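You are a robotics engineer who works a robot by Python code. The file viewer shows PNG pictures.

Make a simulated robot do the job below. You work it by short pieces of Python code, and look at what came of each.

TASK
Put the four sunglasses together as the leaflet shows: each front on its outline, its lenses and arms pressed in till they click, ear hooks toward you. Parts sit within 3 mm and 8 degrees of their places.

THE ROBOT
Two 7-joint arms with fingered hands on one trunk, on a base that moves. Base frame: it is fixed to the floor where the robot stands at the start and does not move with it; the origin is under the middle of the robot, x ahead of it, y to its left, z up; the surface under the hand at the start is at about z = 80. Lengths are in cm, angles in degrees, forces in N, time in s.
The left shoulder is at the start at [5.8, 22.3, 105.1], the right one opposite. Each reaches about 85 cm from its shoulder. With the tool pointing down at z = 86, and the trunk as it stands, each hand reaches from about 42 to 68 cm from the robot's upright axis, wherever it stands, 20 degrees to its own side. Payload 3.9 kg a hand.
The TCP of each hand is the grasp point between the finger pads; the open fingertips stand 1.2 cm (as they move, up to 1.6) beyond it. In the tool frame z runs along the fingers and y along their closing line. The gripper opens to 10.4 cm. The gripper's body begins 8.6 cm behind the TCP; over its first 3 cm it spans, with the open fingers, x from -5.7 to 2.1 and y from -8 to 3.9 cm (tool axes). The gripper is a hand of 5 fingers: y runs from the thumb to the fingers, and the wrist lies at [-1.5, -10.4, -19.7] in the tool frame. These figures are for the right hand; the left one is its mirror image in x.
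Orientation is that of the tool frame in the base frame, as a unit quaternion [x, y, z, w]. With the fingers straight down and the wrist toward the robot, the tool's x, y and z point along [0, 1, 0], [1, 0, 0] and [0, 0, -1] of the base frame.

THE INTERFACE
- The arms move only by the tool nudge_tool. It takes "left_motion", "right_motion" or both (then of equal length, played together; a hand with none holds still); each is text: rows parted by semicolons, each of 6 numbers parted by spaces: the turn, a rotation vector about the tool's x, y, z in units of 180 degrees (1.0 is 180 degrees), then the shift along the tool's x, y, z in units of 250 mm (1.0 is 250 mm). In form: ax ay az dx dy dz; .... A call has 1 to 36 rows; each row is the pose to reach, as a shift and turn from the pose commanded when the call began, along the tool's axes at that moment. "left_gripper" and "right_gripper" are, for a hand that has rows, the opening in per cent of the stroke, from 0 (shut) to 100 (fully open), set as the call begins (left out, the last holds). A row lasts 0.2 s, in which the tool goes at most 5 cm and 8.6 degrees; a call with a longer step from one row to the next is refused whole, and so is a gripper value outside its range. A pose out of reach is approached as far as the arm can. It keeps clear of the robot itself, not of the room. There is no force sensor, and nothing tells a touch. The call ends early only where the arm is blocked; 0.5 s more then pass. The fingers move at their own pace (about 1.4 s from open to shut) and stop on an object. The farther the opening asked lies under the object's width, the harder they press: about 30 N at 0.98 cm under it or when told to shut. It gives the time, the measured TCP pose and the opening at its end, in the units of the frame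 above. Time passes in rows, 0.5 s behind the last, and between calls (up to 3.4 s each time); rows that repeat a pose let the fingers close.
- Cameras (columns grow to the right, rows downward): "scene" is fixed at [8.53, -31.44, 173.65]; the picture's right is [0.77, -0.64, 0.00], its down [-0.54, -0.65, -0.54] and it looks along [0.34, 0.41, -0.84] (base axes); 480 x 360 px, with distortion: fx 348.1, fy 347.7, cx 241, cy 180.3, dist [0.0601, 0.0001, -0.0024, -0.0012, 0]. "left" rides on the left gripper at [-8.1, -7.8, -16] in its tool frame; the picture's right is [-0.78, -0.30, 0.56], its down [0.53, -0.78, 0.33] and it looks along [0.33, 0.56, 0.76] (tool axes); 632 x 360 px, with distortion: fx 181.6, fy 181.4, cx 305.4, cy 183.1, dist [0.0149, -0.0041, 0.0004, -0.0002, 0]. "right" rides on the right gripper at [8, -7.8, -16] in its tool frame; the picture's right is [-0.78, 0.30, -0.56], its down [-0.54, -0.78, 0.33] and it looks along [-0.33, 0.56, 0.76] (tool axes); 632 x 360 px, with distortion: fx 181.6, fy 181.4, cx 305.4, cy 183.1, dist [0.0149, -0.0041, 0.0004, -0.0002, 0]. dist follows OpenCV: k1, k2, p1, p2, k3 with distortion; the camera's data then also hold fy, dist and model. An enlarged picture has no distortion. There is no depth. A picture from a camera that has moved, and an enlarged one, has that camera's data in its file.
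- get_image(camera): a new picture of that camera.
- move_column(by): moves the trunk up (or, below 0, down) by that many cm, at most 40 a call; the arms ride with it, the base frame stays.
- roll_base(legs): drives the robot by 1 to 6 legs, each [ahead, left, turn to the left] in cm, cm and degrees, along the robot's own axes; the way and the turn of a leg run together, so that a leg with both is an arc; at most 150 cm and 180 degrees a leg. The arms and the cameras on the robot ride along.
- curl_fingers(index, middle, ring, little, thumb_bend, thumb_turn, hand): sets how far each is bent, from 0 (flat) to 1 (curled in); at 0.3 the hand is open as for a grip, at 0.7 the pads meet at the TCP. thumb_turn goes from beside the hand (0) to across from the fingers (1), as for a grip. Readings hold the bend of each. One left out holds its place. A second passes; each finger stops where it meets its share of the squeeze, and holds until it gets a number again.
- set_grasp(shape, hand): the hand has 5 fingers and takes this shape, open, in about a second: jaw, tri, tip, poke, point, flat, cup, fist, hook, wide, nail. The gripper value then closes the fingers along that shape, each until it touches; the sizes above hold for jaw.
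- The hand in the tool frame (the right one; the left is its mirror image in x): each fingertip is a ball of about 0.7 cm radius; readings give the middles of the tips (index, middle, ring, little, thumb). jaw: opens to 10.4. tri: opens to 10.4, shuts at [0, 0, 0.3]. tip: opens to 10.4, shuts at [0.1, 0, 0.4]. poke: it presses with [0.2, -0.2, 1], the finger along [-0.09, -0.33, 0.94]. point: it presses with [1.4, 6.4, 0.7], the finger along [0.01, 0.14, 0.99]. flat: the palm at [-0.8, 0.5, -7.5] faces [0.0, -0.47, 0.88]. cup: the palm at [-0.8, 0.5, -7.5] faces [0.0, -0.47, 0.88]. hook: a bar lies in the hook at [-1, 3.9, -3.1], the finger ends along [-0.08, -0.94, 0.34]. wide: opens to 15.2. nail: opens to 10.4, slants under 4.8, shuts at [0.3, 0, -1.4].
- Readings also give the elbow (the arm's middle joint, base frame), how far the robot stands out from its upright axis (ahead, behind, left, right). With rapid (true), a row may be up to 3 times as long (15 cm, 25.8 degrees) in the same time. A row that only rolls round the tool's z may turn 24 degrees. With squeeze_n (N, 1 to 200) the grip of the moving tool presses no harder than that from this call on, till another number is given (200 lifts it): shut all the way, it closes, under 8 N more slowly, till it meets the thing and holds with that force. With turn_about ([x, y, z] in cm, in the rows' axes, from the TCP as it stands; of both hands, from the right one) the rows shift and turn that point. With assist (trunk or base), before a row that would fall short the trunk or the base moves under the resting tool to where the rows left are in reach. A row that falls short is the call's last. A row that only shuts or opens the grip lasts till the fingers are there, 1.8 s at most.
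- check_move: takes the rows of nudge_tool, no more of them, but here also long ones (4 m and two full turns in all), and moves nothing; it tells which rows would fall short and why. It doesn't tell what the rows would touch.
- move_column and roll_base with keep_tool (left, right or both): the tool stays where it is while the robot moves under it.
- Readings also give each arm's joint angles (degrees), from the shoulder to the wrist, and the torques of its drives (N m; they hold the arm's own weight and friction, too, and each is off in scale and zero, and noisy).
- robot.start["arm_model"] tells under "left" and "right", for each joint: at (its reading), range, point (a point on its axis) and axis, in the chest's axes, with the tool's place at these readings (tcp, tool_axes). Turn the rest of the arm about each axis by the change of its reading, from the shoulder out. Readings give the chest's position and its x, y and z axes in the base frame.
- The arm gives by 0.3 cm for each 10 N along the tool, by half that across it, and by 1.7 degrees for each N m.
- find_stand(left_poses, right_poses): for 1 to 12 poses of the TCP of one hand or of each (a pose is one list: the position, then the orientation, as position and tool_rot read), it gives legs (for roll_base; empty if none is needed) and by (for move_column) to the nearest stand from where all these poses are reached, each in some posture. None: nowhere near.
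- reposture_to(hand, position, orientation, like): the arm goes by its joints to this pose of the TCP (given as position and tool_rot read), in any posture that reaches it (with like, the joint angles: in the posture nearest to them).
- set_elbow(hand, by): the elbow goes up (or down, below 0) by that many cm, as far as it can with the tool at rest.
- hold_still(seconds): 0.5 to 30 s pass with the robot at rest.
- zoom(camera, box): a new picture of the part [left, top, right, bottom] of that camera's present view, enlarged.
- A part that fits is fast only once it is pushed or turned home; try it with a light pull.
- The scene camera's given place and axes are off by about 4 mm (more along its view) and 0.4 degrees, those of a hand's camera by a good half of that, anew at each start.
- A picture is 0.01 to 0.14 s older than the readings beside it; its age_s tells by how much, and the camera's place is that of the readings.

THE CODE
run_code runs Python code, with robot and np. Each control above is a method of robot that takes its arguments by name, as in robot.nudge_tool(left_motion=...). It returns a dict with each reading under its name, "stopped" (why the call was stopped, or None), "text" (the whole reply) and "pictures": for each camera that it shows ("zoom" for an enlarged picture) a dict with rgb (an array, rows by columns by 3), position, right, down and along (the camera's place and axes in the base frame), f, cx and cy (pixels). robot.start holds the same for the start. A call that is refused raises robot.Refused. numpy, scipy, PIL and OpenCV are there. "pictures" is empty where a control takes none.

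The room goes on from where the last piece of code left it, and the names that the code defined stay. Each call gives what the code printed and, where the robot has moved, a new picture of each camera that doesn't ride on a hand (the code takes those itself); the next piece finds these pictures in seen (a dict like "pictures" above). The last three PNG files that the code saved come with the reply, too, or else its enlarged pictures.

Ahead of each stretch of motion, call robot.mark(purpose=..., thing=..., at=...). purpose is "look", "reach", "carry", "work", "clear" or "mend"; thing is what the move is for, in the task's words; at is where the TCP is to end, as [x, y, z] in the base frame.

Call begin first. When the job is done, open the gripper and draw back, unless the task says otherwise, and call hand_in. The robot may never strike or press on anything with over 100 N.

Request:
begin()

```text
The code runs in /workdir/runs/start0.
time_s: 0.0
left_position: [43.88, 20.34, 112.47]
left_tool_rot: [0.708, 0.707, -0.002, 0.0]
left_gripper_width: 10.37
left_shape: jaw
left_bend: [0.3, 0.3, 0.3, 0.3, 0.3, 0.97]
left_fingertips: [[-0.56, 5.73, 0.3], [1.06, 5.93, 0.38], [2.84, 6.0, -0.05], [4.26, 5.66, -1.84], [-0.04, -5.9, 0.25]]
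left_joint angles: [115.7, 45.6, -52.8, 112.0, 83.9, -115.3, 60.2]
left_joint torques: [10.56, -1.72, 6.35, -2.1, -0.46, 0.53, 0.01]
left_elbow: [28.63, 44.46, 113.03]
right_position: [58.88, -19.26, 106.72]
right_tool_rot: [0.707, 0.707, 0.0, 0.0]
right_gripper_width: 10.38
right_shape: jaw
right_bend: [0.3, 0.3, 0.3, 0.3, 0.3, 0.97]
right_fingertips: [[0.64, 5.79, 0.24], [-1.08, 5.93, 0.37], [-2.82, 5.87, 0.02], [-4.3, 5.66, -1.92], [0.0, -5.84, 0.21]]
right_joint angles: [106.2, 36.3, -59.2, 89.6, -114.6, 100.4, -135.7]
right_joint torques: [14.69, -0.75, 8.1, -0.23, -0.38, -0.63, 0.01]
right_elbow: [32.88, -40.12, 109.47]
trunk travel left (down, up): [-17.5, 21.6]
robot x, y, heading: [-0.16, 0.32, 0.0]
stands out: [66.5, 42.3, 52.4, 48.3]
chest position: [2.01, -0.03, 105.76]
chest axes: [[0.9857, 0.0, -0.1687], [0.0, 1.0, -0.0002], [0.1687, 0.0002, 0.9857]]
at 0 s; pictures: scene
```

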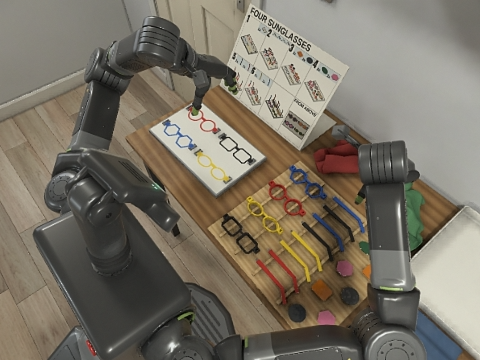

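```python
from PIL import Image
import numpy as np, cv2
def save(p,name,scale=1):
    im=Image.fromarray(p['rgb'] if isinstance(p,dict) else p)
    if scale!=1: im=im.resize((int(im.width*scale),int(im.height*scale)),Image.LANCZOS)
    im.save(name)
print(robot.start.keys())
print(robot.start['arm_model'])
r=robot.zoom(camera='scene',box=[220,0,360,150]); z1=r['pictures']['zoom']; save(z1,'z1.png'); print({k:(v if k!='rgb' else v.shape) for k,v in z1.items()})
r=robot.zoom(camera='scene',box=[140,90,280,200]); z2=r['pictures']['zoom']; save(z2,'z2.png')
r=robot.zoom(camera='scene',box=[200,150,400,340]); z3=r['pictures']['zoom']; save(z3,'z3.png')
```

```text
dict_keys(['stopped', 'text', 'time_s', 'left_position', 'left_tool_rot', 'left_gripper_width', 'left_shape', 'left_bend', 'left_fingertips', 'left_joint angles', 'left_joint torques', 'left_elbow', 'right_position', 'right_tool_rot', 'right_gripper_width', 'right_shape', 'right_bend', 'right_fingertips', 'right_joint angles', 'right_joint torques', 'right_elbow', 'trunk travel left (down, up)', 'robot x, y, heading', 'stands out', 'chest position', 'chest axes', 'pictures', 'arm_model'])
{'left': {'at': [115.66, 45.63, -52.83, 112.0, 83.92, -115.27, 60.23], 'range': [[-66.0, 170.0], [-23.0, 147.0], [-147.0, 147.0], [2.0, 144.0], [-164.0, 164.0], [-115.0, 115.0], [-172.0, 172.0]], 'point': [[3.76, 15.34, 0.04], [3.76, 22.29, 0.04], [9.95, 29.31, 3.03], [24.89, 44.59, 11.59], [26.2, 37.91, 18.75], [26.12, 21.78, 31.5], [30.13, 21.77, 27.73]], 'axis': [[0.0, -1.0, -0.0002], [-0.4349, -0.0002, 0.9005], [-0.6296, -0.7149, -0.3042], [0.7355, -0.4224, -0.5297], [0.0039, 0.7845, -0.6201], [-0.5957, -0.4962, -0.6316], [-0.728, 0.0014, 0.6856]], 'slides': [False, False, False, False, False, False, False], 'tcp': [39.75, 20.25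, 13.82], 'tool_axes': [[0.0012, 1.0, -0.0007], [0.9857, -0.001, 0.1688], [0.1688, -0.0009, -0.9857]]}, 'right': {'at': [106.19, 36.35, -59.18, 89.57, -114.58, 100.42, -135.68], 'range': [[-66.0, 170.0], [-23.0, 147.0], [-147.0, 147.0], [2.0, 144.0], [-164.0, 164.0], [-115.0, 115.0], [-172.0, 172.0]], 'point': [[3.76, -15.37, 0.03], [3.76, -22.32, 0.03], [11.36, -28.15, 2.25], [29.77, -40.36, 8.71], [34.7, -34.9, 15.31], [41.91, -20.77, 28.4], [45.91, -20.77, 24.63]], 'axis': [[0.0, -1.0, -0.0002], [0.281, 0.0002, -0.9597], [0.773, -0.5927, 0.2262], [-0.5327, -0.4128, 0.7388], [0.3503, 0.6872, 0.6364], [-0.479, 0.7153, -0.5088], [0.7283, 0.0004, -0.6853]], 'slides': [False, False, False, False, False, False, False], 'tcp': [55.54, -19.26, 10.73], 'tool_axes': [[-0.0004, 1.0, 0.0001], [0.9856, 0.0004, 0.1693], [0.1693, 0.0002, -0.9856]]}}
{'position': array([  8.53, -31.44, 173.65]), 'right': array([ 0.7702, -0.6378,  0.    ]), 'down': array([-0.5387, -0.6505, -0.5353]), 'along': array([ 0.3415,  0.4123, -0.8446]), 'f': 848.8, 'cx': 121.3, 'cy': 431.6, 'age_s': 0.045, 'rgb': (358, 480, 3)}
at 0 s; pictures: z1.png, z2.png, z3.png
```

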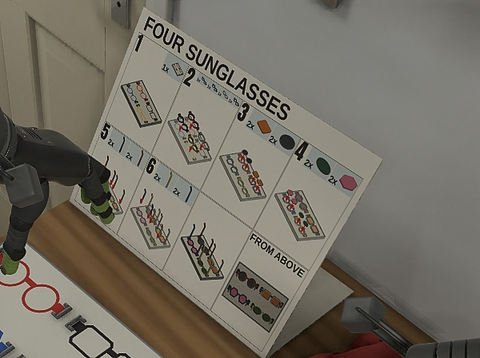

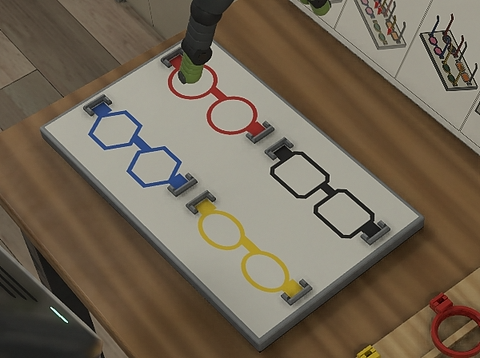

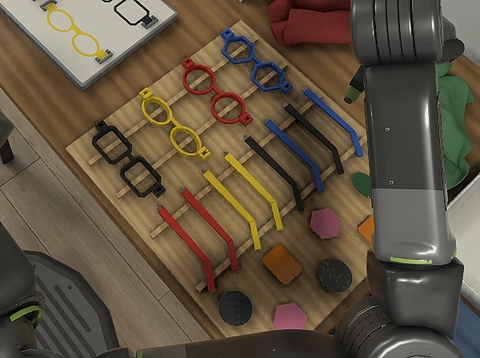

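```python
def zoom(cam,box,name=None,scale=2):
    p=robot.zoom(camera=cam,box=box)['pictures']['zoom']
    if name: save(p,name,scale)
    return p
z=zoom('scene',[232,10,302,70],'z1.png')
z=zoom('scene',[275,35,355,100],'z2.png')
z=zoom('scene',[255,85,335,150],'z3.png')
```

```text
at 0 s; pictures: z1.png, z2.png, z3.png
```

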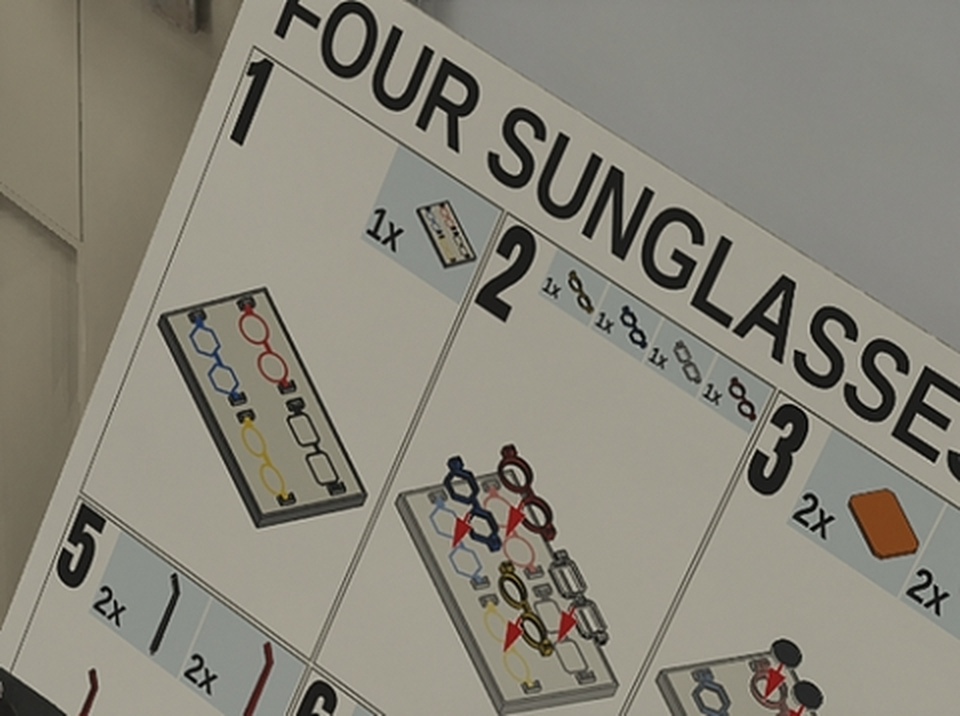

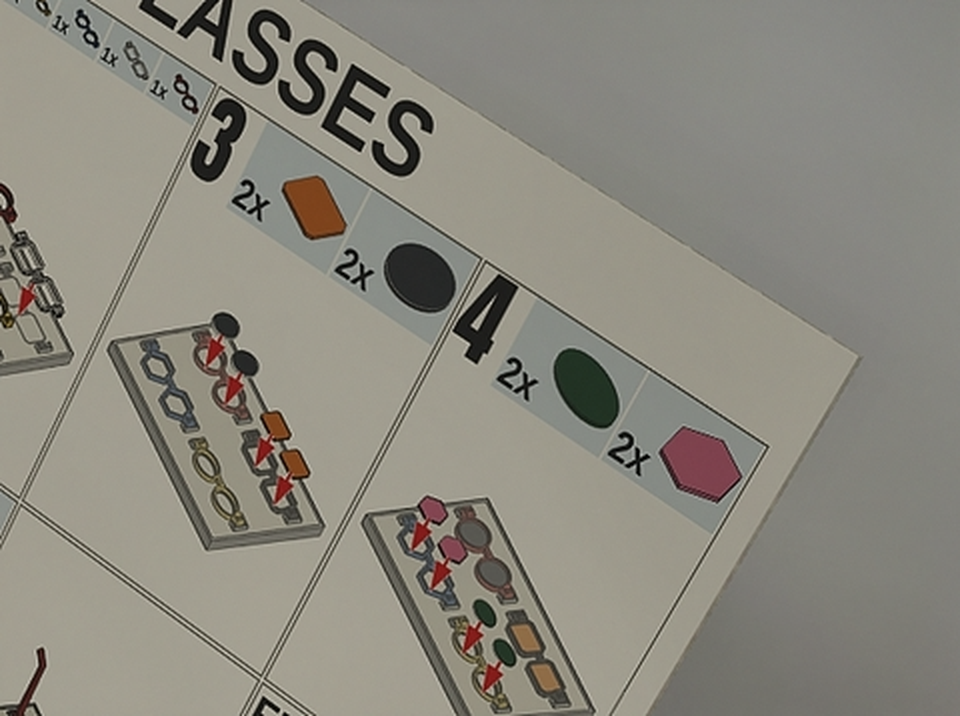

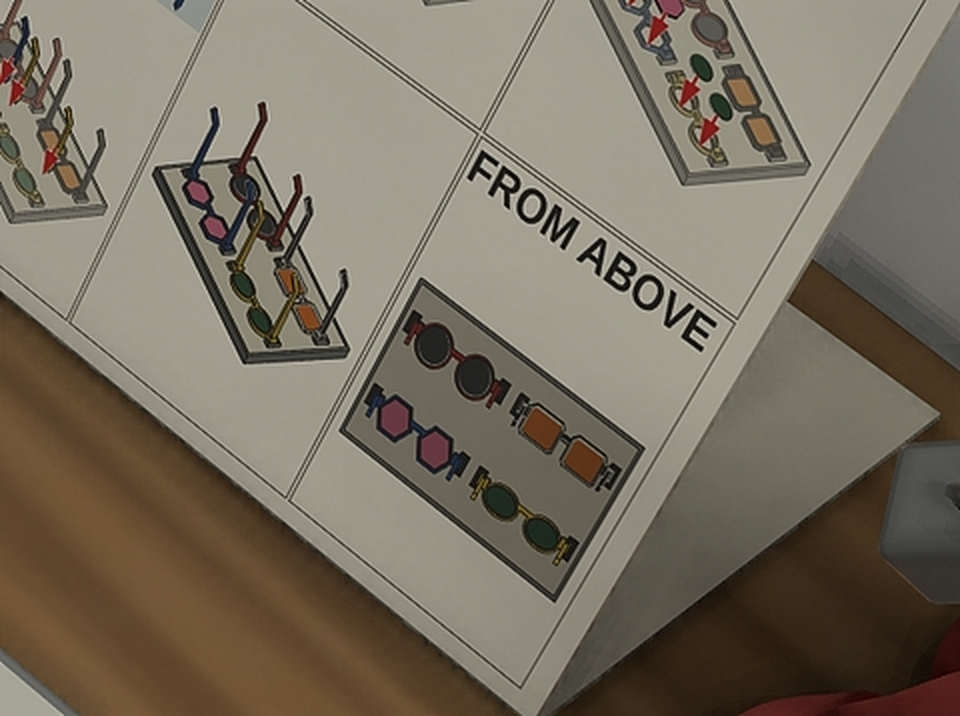

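```python
def img(cam,name=None,scale=2):
    p=robot.get_image(camera=cam)['pictures'][cam]
    if name: save(p,name,scale)
    return p
L0=img('left','l.png'); R0=img('right','r.png'); S0=img('scene','s.png')
print({k:(v if k!='rgb' else v.shape) for k,v in L0.items()})
```

```text
{'position': array([ 36.06,  12.17, 128.37]), 'right': array([-0.2993, -0.776 , -0.5552]), 'down': array([-0.7759,  0.5366, -0.3318]), 'along': array([ 0.5553,  0.3315, -0.7627]), 'f': 181.6, 'cx': 305.4, 'cy': 183.1, 'fy': 181.4, 'dist': array([ 0.0149, -0.0041,  0.0004, -0.0002,  0.    ]), 'model': 'radial', 'age_s': 0.027, 'rgb': (360, 632, 3)}
at 0 s; pictures: l.png, r.png, s.png
```

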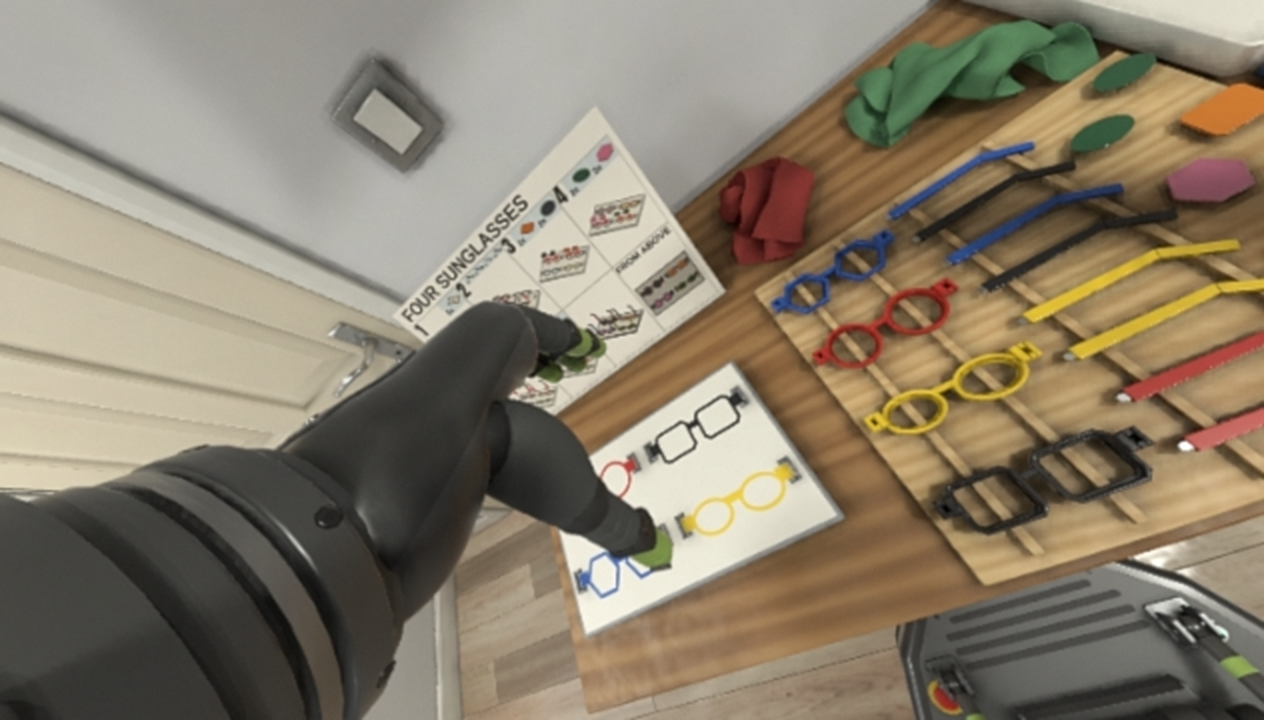

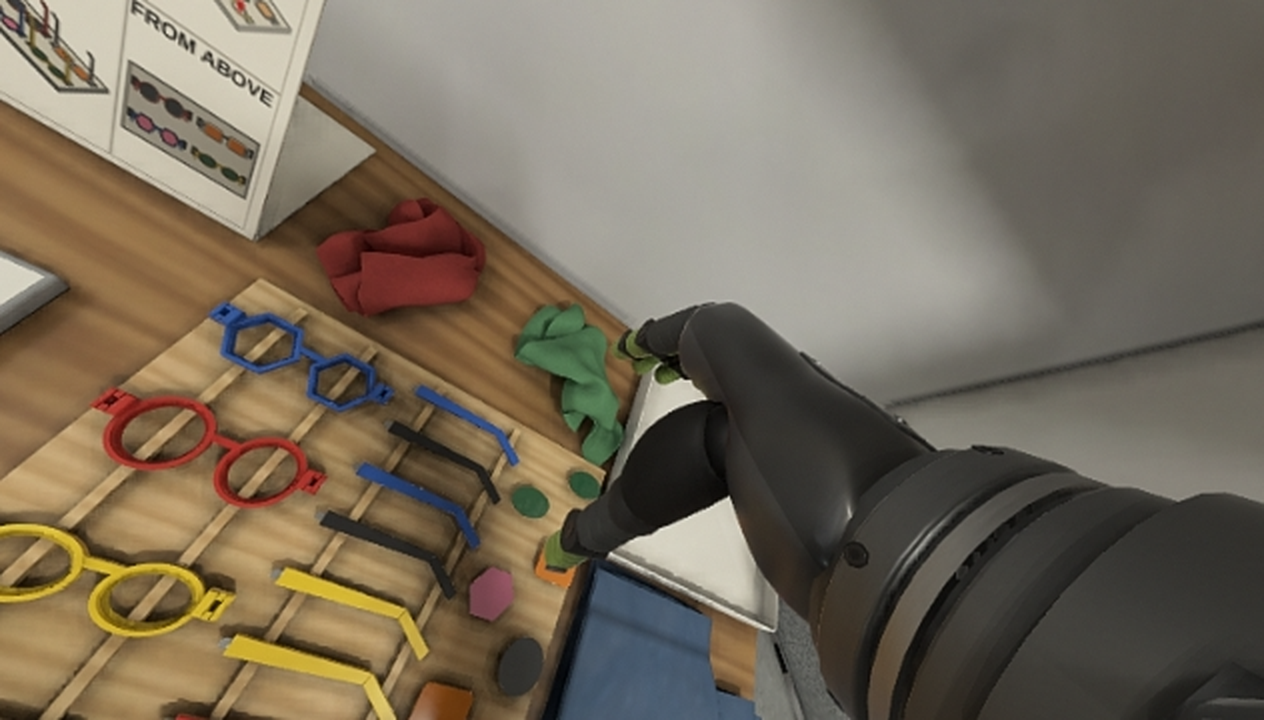

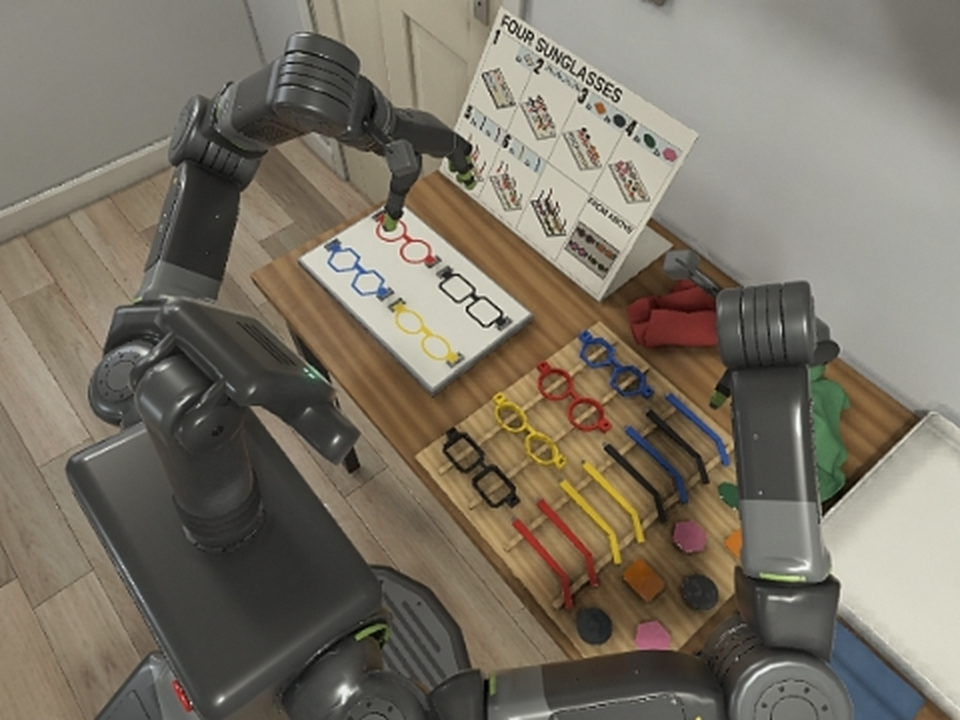

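```python
za=zoom('scene',[215,195,295,255],'z1.png')
zb=zoom('scene',[260,155,340,220],'z2.png')
zc=zoom('scene',[245,225,335,310],'z3.png')
```

```text
at 0 s; pictures: z1.png, z2.png, z3.png
```

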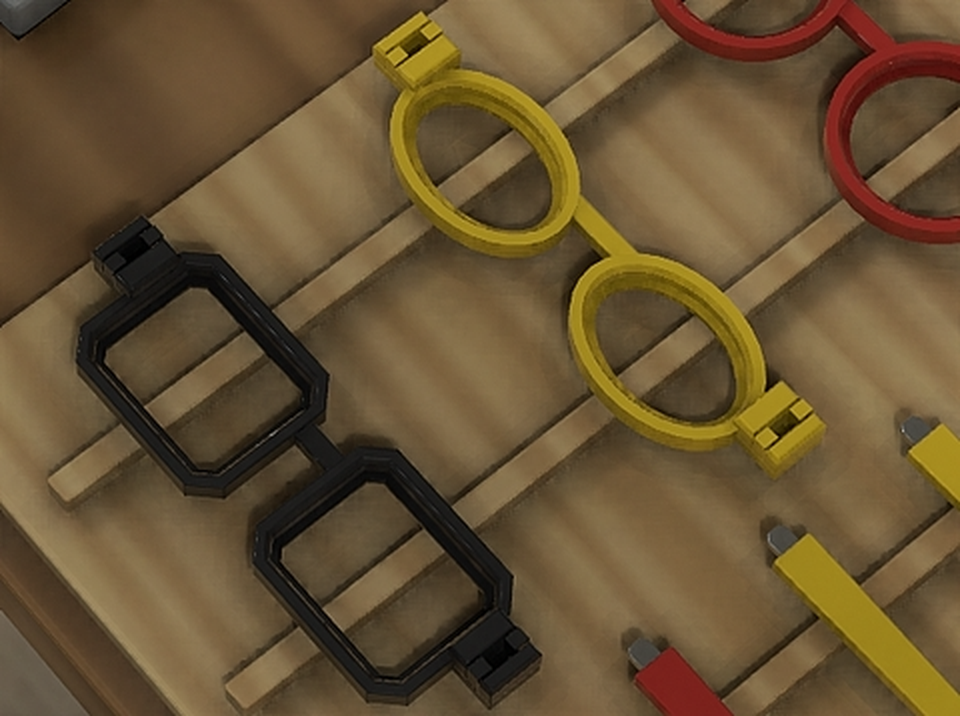

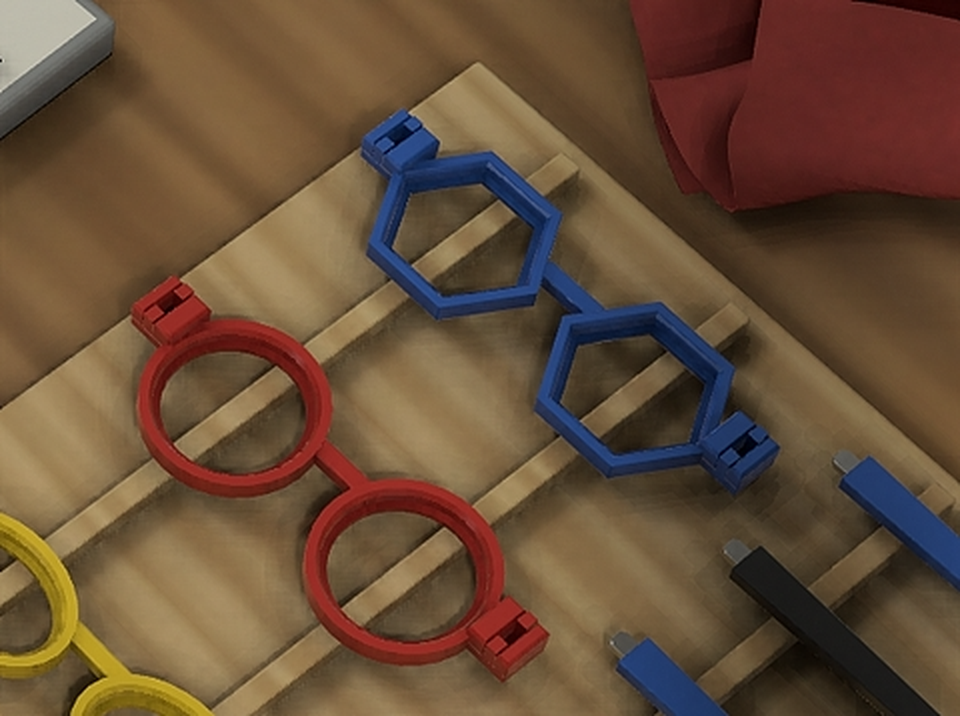

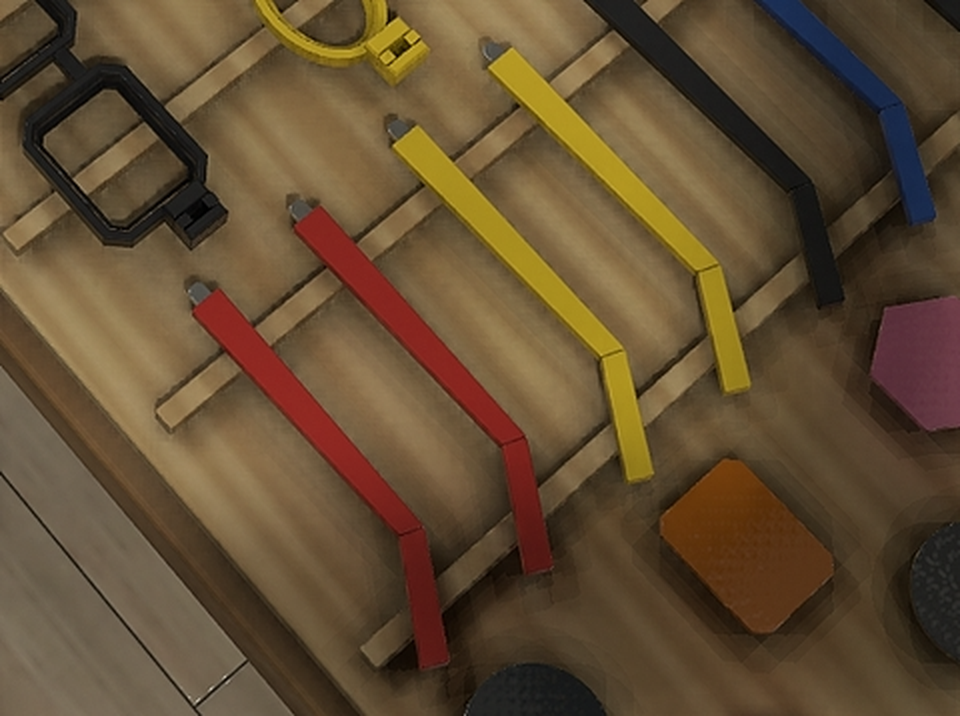

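```python
zd=zoom('scene',[155,100,235,160],'z1.png')
ze=zoom('scene',[190,128,270,195],'z2.png')
zf=zoom('scene',[222,50,292,120],'z3.png')
```

```text
at 0 s; pictures: z1.png, z2.png, z3.png
```

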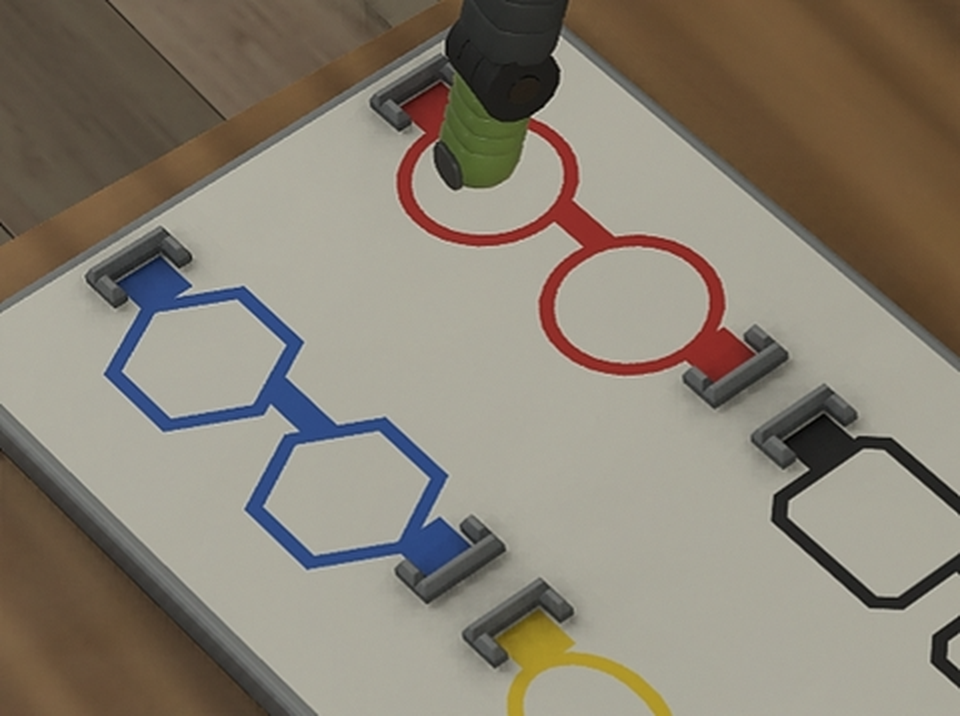

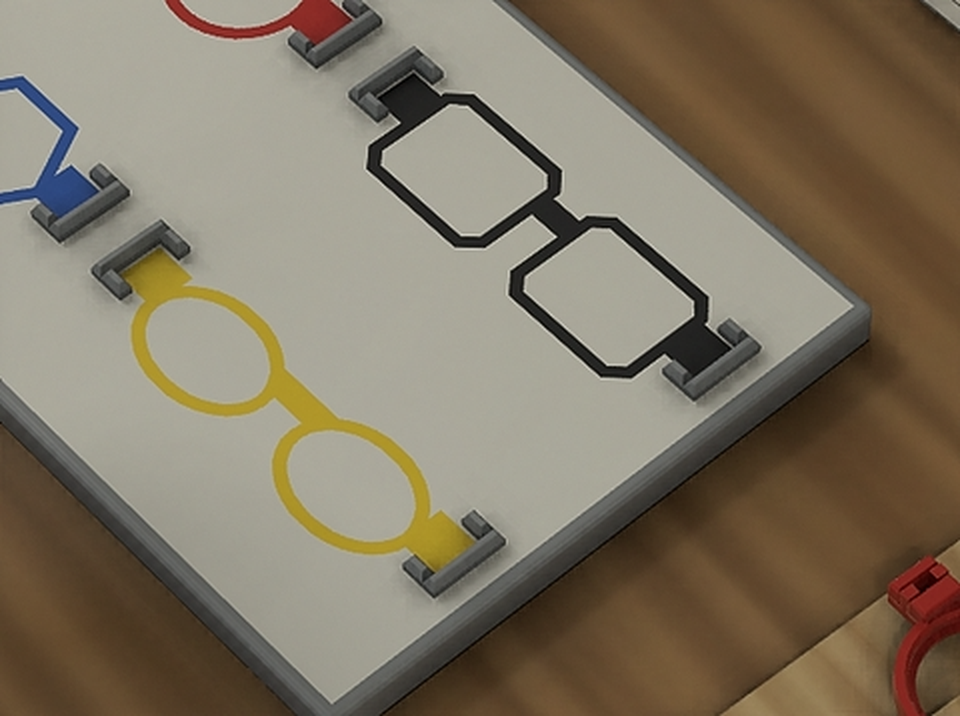

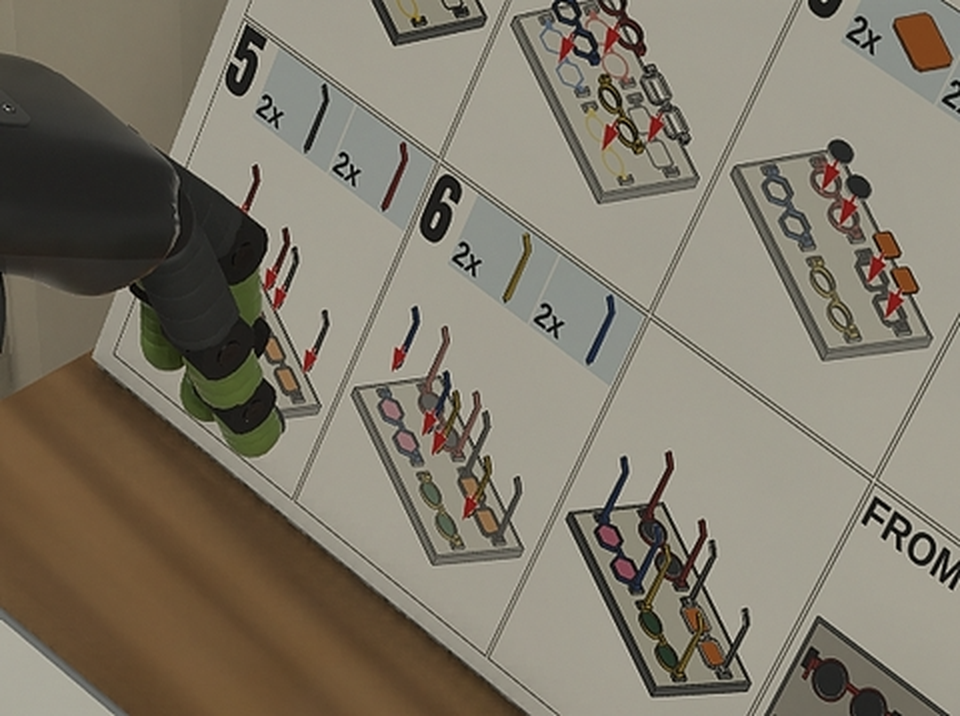

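```python
zg=zoom('right',[30,140,210,275],'z1.png')
zh=zoom('right',[70,255,210,360],'z2.png')
zi=zoom('right',[155,180,315,360],'z3.png')
```

```text
at 0 s; pictures: z1.png, z2.png, z3.png
```

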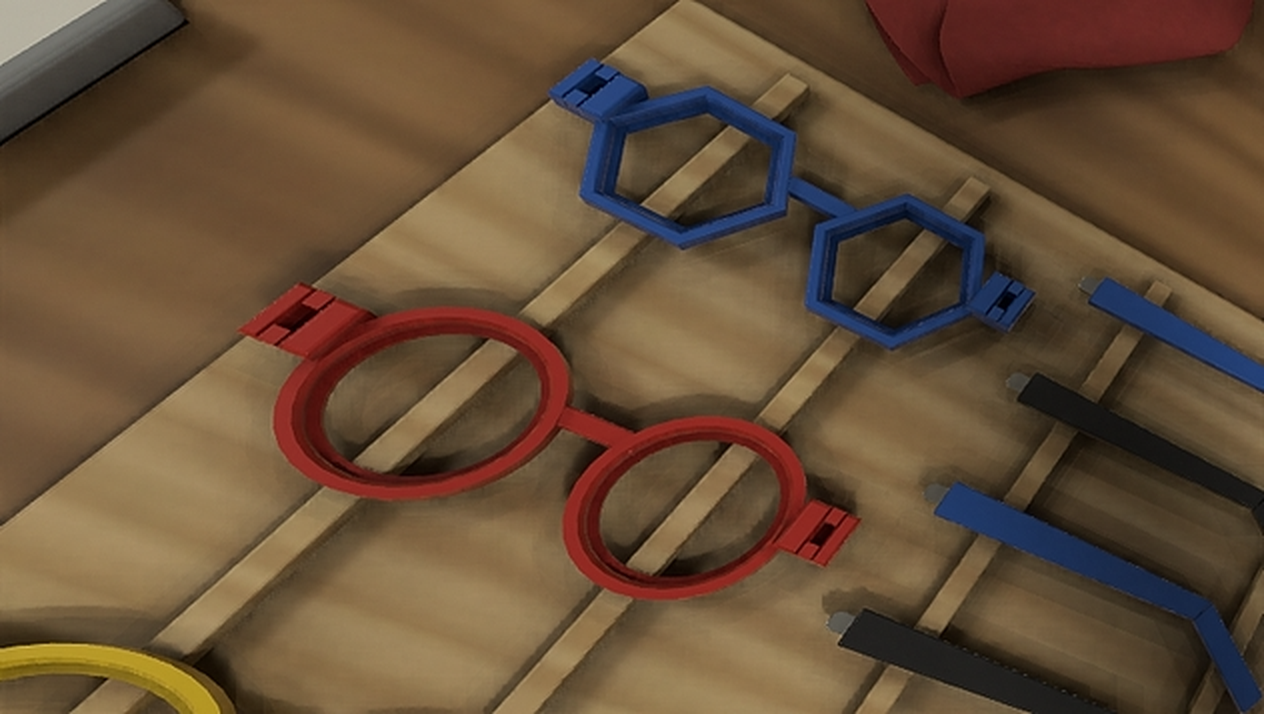

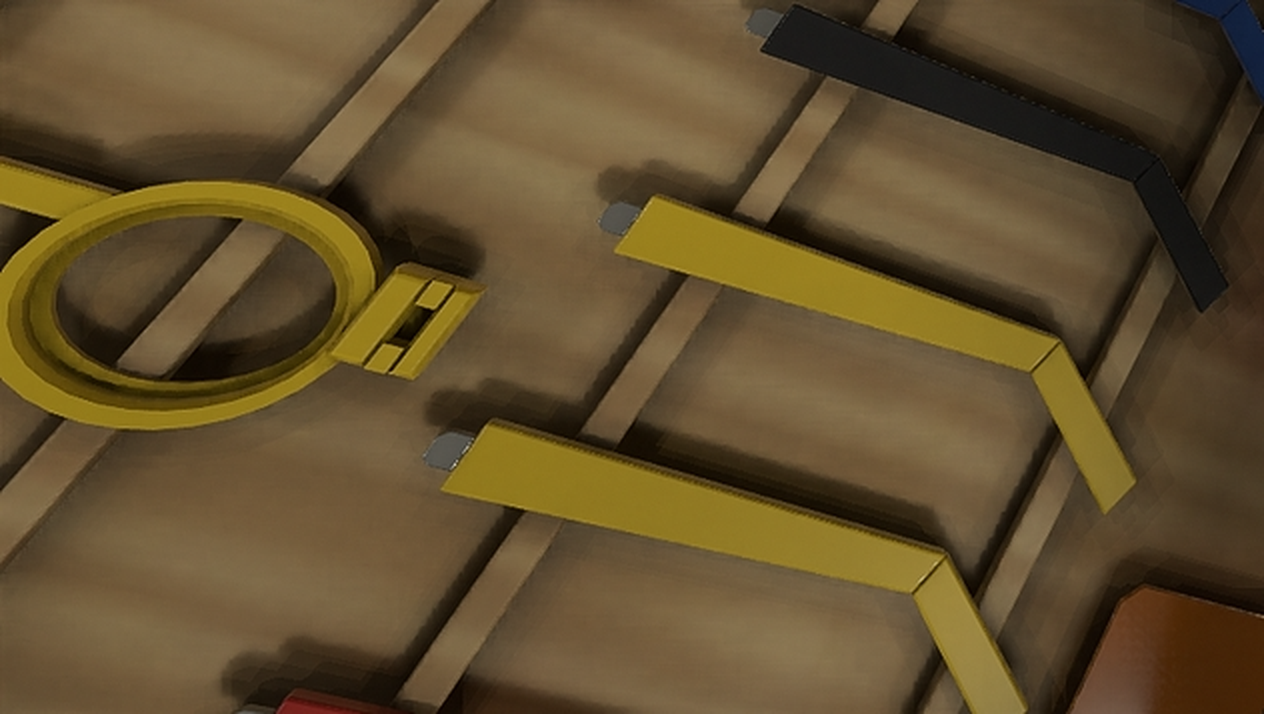

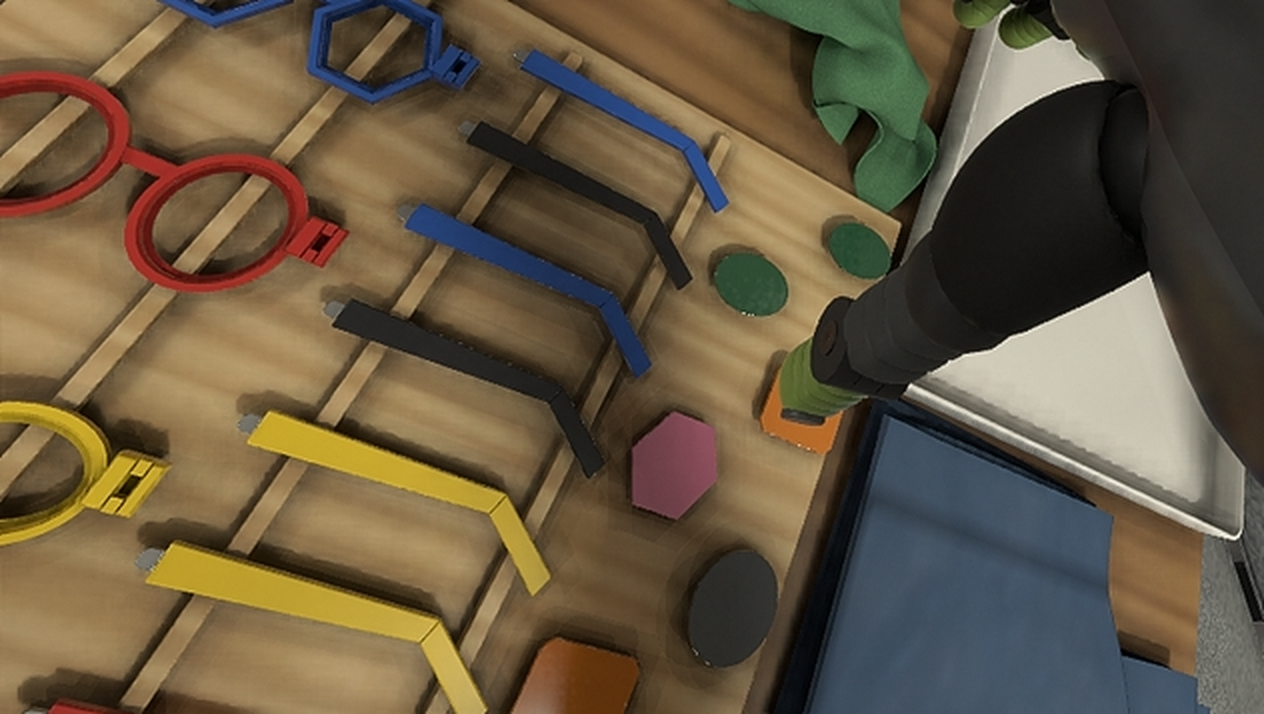

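```python
import pickle, os
from scipy.spatial.transform import Rotation as Rot
from scipy.optimize import least_squares
np.set_printoptions(precision=3,suppress=True,linewidth=160)
def camR(p):
    M=np.array([p['right'],p['down'],p['along']],float)  # world->cam
    U,_,Vt=np.linalg.svd(M); return U@Vt
def proj(p,X):
    X=np.asarray(X,float); c=(X-p['position'])@camR(p).T
    x=c[...,0]/c[...,2]; y=c[...,1]/c[...,2]
    if 'dist' in p and p['dist'] is not None:
        k1,k2,p1,p2,k3=p['dist']; r2=x*x+y*y; s=1+k1*r2+k2*r2**2+k3*r2**3
        x,y=x*s+2*p1*x*y+p2*(r2+2*x*x), y*s+p1*(r2+2*y*y)+2*p2*x*y
    return np.stack([p['f']*x+p['cx'],p.get('fy',p['f'])*y+p['cy']],-1)
def ray(p,uv):
    uv=np.asarray(uv,float)
    x=(uv[...,0]-p['cx'])/p['f']; y=(uv[...,1]-p['cy'])/p.get('fy',p['f'])
    if 'dist' in p and p['dist'] is not None:
        k1,k2,p1,p2,k3=p['dist']; x0,y0=x.copy(),y.copy()
        for _ in range(20):
            r2=x*x+y*y; s=1+k1*r2+k2*r2**2+k3*r2**3
            x,y=(x0-2*p1*x*y-p2*(r2+2*x*x))/s,(y0-p1*(r2+2*y*y)-2*p2*x*y)/s
    d=np.stack([x,y,np.ones_like(x)],-1)@camR(p)
    return d/np.linalg.norm(d,axis=-1,keepdims=True)
def onz(p,uv,z):
    d=ray(p,uv); t=(z-p['position'][2])/d[...,2]
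    return p['position']+d*t[...,None] if d.ndim>1 else p['position']+d*t
def tri(obs):
    A=np.zeros((3,3));b=np.zeros(3)
    for p,uv in obs:
        d=ray(p,uv);M=np.eye(3)-np.outer(d,d);A+=M;b+=M@p['position']
    X=np.linalg.solve(A,b)
    return X,[float(np.linalg.norm(np.cross(X-p['position'],ray(p,uv)))) for p,uv in obs]
def ortho(ps,x0,x1,y0,y1,z,res=20):
    # picture: up = +x, left = +y
    if isinstance(ps,dict): ps=[ps]
    H=int(round((x1-x0)*res));W=int(round((y1-y0)*res))
    xs=x1-(np.arange(H))/res; ys=y1-(np.arange(W))/res
    X=np.stack(np.broadcast_arrays(xs[:,None],ys[None,:],np.float64(z)),-1)
    out=np.zeros((H,W,3),np.float32); wt=np.zeros((H,W),np.float32)
    for p in ps:
        uv=proj(p,X).astype(np.float32); h,w=p['rgb'].shape[:2]
        front=((X-p['position'])@np.asarray(p['along']))>0
        m=np.clip(np.minimum(np.minimum(uv[...,0],w-1-uv[...,0]),np.minimum(uv[...,1],h-1-uv[...,1])),0,40)*front
        m=m*(p['f']/1000.)**4
        im=cv2.remap(p['rgb'],uv[...,0],uv[...,1],cv2.INTER_CUBIC)
        out+=im*m[...,None]; wt+=m
    return np.clip(out/np.maximum(wt,1e-9)[...,None],0,255).astype(np.uint8)
def grid(im,x0,x1,y0,y1,res=20,step=5):
    im=im.copy()
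    for x in np.arange(np.ceil(x0/step)*step,x1,step):
        r=int(round((x1-x)*res)); cv2.line(im,(0,r),(12,r),(0,255,255),1); cv2.putText(im,'%g'%x,(14,r+4),0,0.4,(0,255,255),1)
        for y in np.arange(np.ceil(y0/step)*step,y1,step):
            c=int(round((y1-y)*res)); cv2.drawMarker(im,(c,r),(0,255,255),0,5,1)
    for y in np.arange(np.ceil(y0/step)*step,y1,step):
        c=int(round((y1-y)*res)); cv2.line(im,(c,0),(c,12),(0,255,255),1); cv2.putText(im,'%g'%y,(c-10,24),0,0.4,(0,255,255),1)
    return im
def tiles(cam,l,t,r,b,w=80,h=60,ov=10):
    out=[]
    nx=max(1,int(np.ceil((r-l-ov)/(w-ov)))); ny=max(1,int(np.ceil((b-t-ov)/(h-ov))))
    for yy in np.linspace(t,max(t,b-h),ny):
        for xx in np.linspace(l,max(l,r-w),nx):
            out.append(zoom(cam,[int(xx),int(yy),int(xx)+w,int(yy)+h]))
    return out
import time; t0=time.time()
ST0=tiles('scene',140,95,400,345); print(len(ST0),time.time()-t0)
print({k:(v if k!='rgb' else v.shape) for k,v in ST0[0].items()})
# rough triangulation
print(tri([(S0,(434/2,392/2)),(L0,(843/2,517/2))]))
print(tri([(S0,(600/2,322/2)),(L0,(755/2,292/2)),(R0,(259/2,279/2))]))
print(tri([(S0,(600/2,301/2)),(L0,(725/2,292/2)),(R0,(255/2,240/2))]))
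im=ortho(ST0,25,75,-35,55,81,14); save(grid(im,25,75,-35,55,14),'o.png')
```

```text
20 10.1042001247406
{'position': array([  8.53, -31.44, 173.65]), 'right': array([ 0.77 , -0.638,  0.   ]), 'down': array([-0.539, -0.65 , -0.535]), 'along': array([ 0.342,  0.412, -0.845]), 'f': 2084.0, 'cx': 602.6, 'cy': 508.5, 'age_s': 0.045, 'rgb': (358, 480, 3)}
(array([37.519, 14.719, 79.32 ]), [0.370840776565978, 0.37084077656598835])
(array([66.81 ,  7.724, 80.171]), [0.6349612736799096, 0.5076423345711872, 0.13028787485364202])
(array([70.311, 10.985, 79.5  ]), [0.653600103043394, 0.4881474966365401, 0.19941412653513713])
at 0 s; pictures: o.png
```

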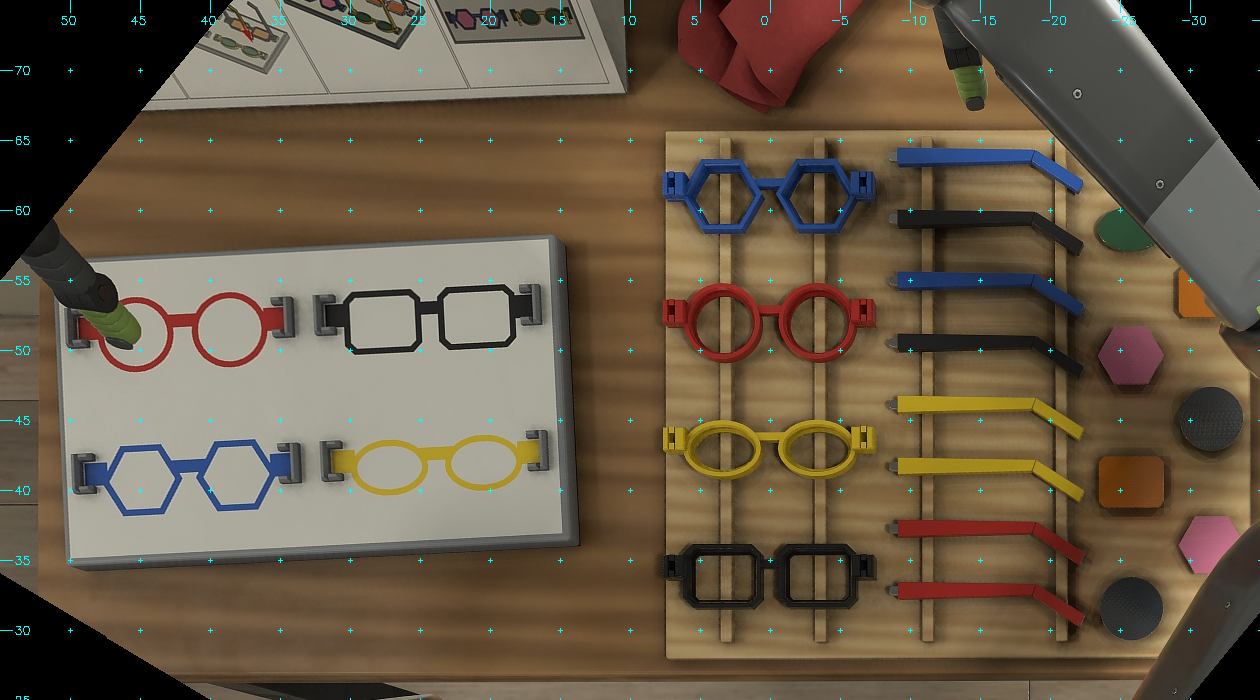

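```python
AM=robot.start['arm_model']
def fk(hand,q,full=False):
    m=AM[hand]; d=np.radians(np.array(q)-np.array(m['at']))
    R=np.eye(3); t=np.zeros(3); P=[];A=[]
    for i in range(7):
        a=np.array(m['axis'][i]); a=a/np.linalg.norm(a); p=np.array(m['point'][i])
        P.append(R@p+t); A.append(R@a)
        K=np.array([[0,-a[2],a[1]],[a[2],0,-a[0]],[-a[1],a[0],0]])
        Ri=np.eye(3)+np.sin(d[i])*K+(1-np.cos(d[i]))*K@K
        t=R@(p-Ri@p)+t; R=R@Ri
    pos=R@np.array(m['tcp'])+t; Rt=R@np.array(m['tool_axes']).T
    return (pos,Rt,np.array(P),np.array(A)) if full else (pos,Rt)
CH0=np.array(robot.start['chest position']); CR0=np.array(robot.start['chest axes']).T
def ik(hand,pos,R,q0,ch=CH0,cr=CR0,iters=80,margin=0):
    rng=np.array(AM[hand]['range']); lo,hi=rng[:,0]+margin,rng[:,1]-margin
    p=cr.T@(np.array(pos)-ch); Rd=cr.T@R; q=np.clip(np.array(q0,float),lo,hi)
    for it in range(iters):
        x,Rt,P,A=fk(hand,q,True)
        e=np.r_[p-x,20*Rot.from_matrix(Rd@Rt.T).as_rotvec()]
        if np.linalg.norm(e)<0.02: break
        J=np.vstack([np.cross(A,x-P).T,20*A.T])
        n=np.linalg.norm(e); e=e*min(1,8/n)
        w=np.ones(7)
        for _ in range(3):
            Jw=J*w; dq=np.degrees(w*(Jw.T@np.linalg.solve(Jw@Jw.T+1.0*np.eye(6),e)))
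            bad=((q+dq<lo)|(q+dq>hi))&(w>0)&((q<=lo+1e-6)|(q>=hi-1e-6))
            if not bad.any(): break
            w[bad]=0
        q=np.clip(q+dq,lo,hi)
    x,Rt,P,A=fk(hand,q,True)
    err=np.linalg.norm(np.r_[p-x,20*Rot.from_matrix(Rd@Rt.T).as_rotvec()])
    return q,err,(cr@P.T).T+ch
RD=np.array([[0,1,0],[1,0,0],[0,0,-1.]]).T
def Rx(a): return Rot.from_euler('x',a,degrees=True).as_matrix()
def Ry(a): return Rot.from_euler('y',a,degrees=True).as_matrix()
def Rz(a): return Rot.from_euler('z',a,degrees=True).as_matrix()
qL=robot.start['left_joint angles']
p,R=fk('left',qL); print(CR0@p+CH0)
for y in [50,40,25,10,0,-12,-25,-32]:
    s=''
    for x in [30,35,40,45,50,55,60,65,70]:
        q,e,P=ik('left',[x,y,82],RD,qL,margin=2)
        s+=' %4.1f'%e
    print(y,s)
def quat(R): return list(Rot.from_matrix(R).as_quat())
def pose(p,R): return [float(v) for v in list(p)+quat(R)]
r=robot.find_stand(left_poses=[pose([34,0,82],RD),pose([62,0,82],RD),pose([41,42,82],RD),pose([52,42,82],RD),pose([52,24,82],RD)]); print(r['text'])
r=robot.find_stand(left_poses=[pose([31.5,-26,82],RD),pose([63,-31.5,82],RD),pose([36,-31.5,82],RD),pose([41,45,82],RD),pose([52,45,82],RD),pose([52,24,82],RD)]); print(r['text'])
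r=robot.find_stand(right_poses=[pose([31.5,-26,82],RD),pose([63,-31.5,82],RD),pose([36,-31.5,82],RD),pose([41,45,82],RD),pose([52,45,82],RD),pose([52,24,82],RD)]); print(r['text'])
for a in [0,15,30,45]:
    r=robot.find_stand(left_poses=[pose([33,-13,82],Rx(a)@RD),pose([64,-13,82],Rx(a)@RD),pose([42,49,86],Rx(a-90)@RD),pose([52,49,86],Rx(a-90)@RD),pose([53,17,86],Rx(a-90)@RD),pose([43,16,86],Rx(a-90)@RD)]); print(a,r['text'])
```

```text
[ 43.514  20.216 112.713]
50   0.0  0.0  0.0  0.0  0.0  0.0  0.0  0.0  0.0
40   0.3  0.0  0.0  0.0  0.0  0.0  0.0  0.0  0.0
25   6.8  3.5  0.0  0.0  0.0  0.0  0.0  0.0  0.0
10   4.7  1.8  0.0  0.0  0.0  0.0  0.0  0.0  0.0
0   0.0  0.0  0.0  0.0  0.0  0.0  0.0  0.0  0.0
-12   0.0  0.0  0.0  0.0  0.0  0.0  0.0  0.0  0.3
-25   3.9  3.2  5.8  4.3  5.2  8.0  6.8 17.5 31.7
-32  30.4 19.9 19.6 18.0 18.5 21.2 23.5 27.5 18.8
legs: []
by: 0.0
legs: [[7.5, -15.0, 0.0], [0.0, 0.0, -15.0]]
by: 0.0
legs: [[7.5, 22.5, 0.0], [0.0, 0.0, 15.0]]
by: 0.0
0 legs: [[7.5, 7.5, 0.0], [0.0, 0.0, -15.0]]
by: 0.0
15 legs: [[7.5, 0.0, 0.0], [0.0, 0.0, -15.0]]
by: 0.0
30 legs: [[0.0, 0.0, -30.0]]
by: -10.0
45 legs: [[7.5, 0.0, 0.0], [0.0, 0.0, -30.0]]
by: 10.0
at 0 s; pictures: scene
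```

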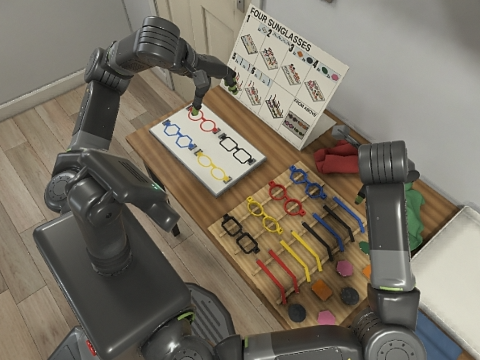

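```python
LT0=tiles('left',265,20,632,330,w=105,h=60,ov=8); print(len(LT0))
RT0=tiles('right',0,120,320,360,w=105,h=60,ov=8); print(len(RT0))
print({k:(v if k!='rgb' else v.shape) for k,v in LT0[0].items()})
pickle.dump((S0,L0,R0,ST0,LT0,RT0),open('views0.pkl','wb'))
save(grid(ortho(LT0,25,75,-35,55,81,14),25,75,-35,55,14),'o1.png')
save(grid(ortho(RT0,25,75,-35,55,81,14),25,75,-35,55,14),'o2.png')
```

```text
24
20
{'position': array([ 36.06,  12.17, 128.37]), 'right': array([-0.299, -0.776, -0.555]), 'down': array([-0.776,  0.537, -0.332]), 'along': array([ 0.555,  0.332, -0.763]), 'f': 1096.4, 'cx': 243.2, 'cy': 977.7, 'age_s': 0.027, 'rgb': (357, 632, 3)}
at 0 s; pictures: o1.png, o2.png
```

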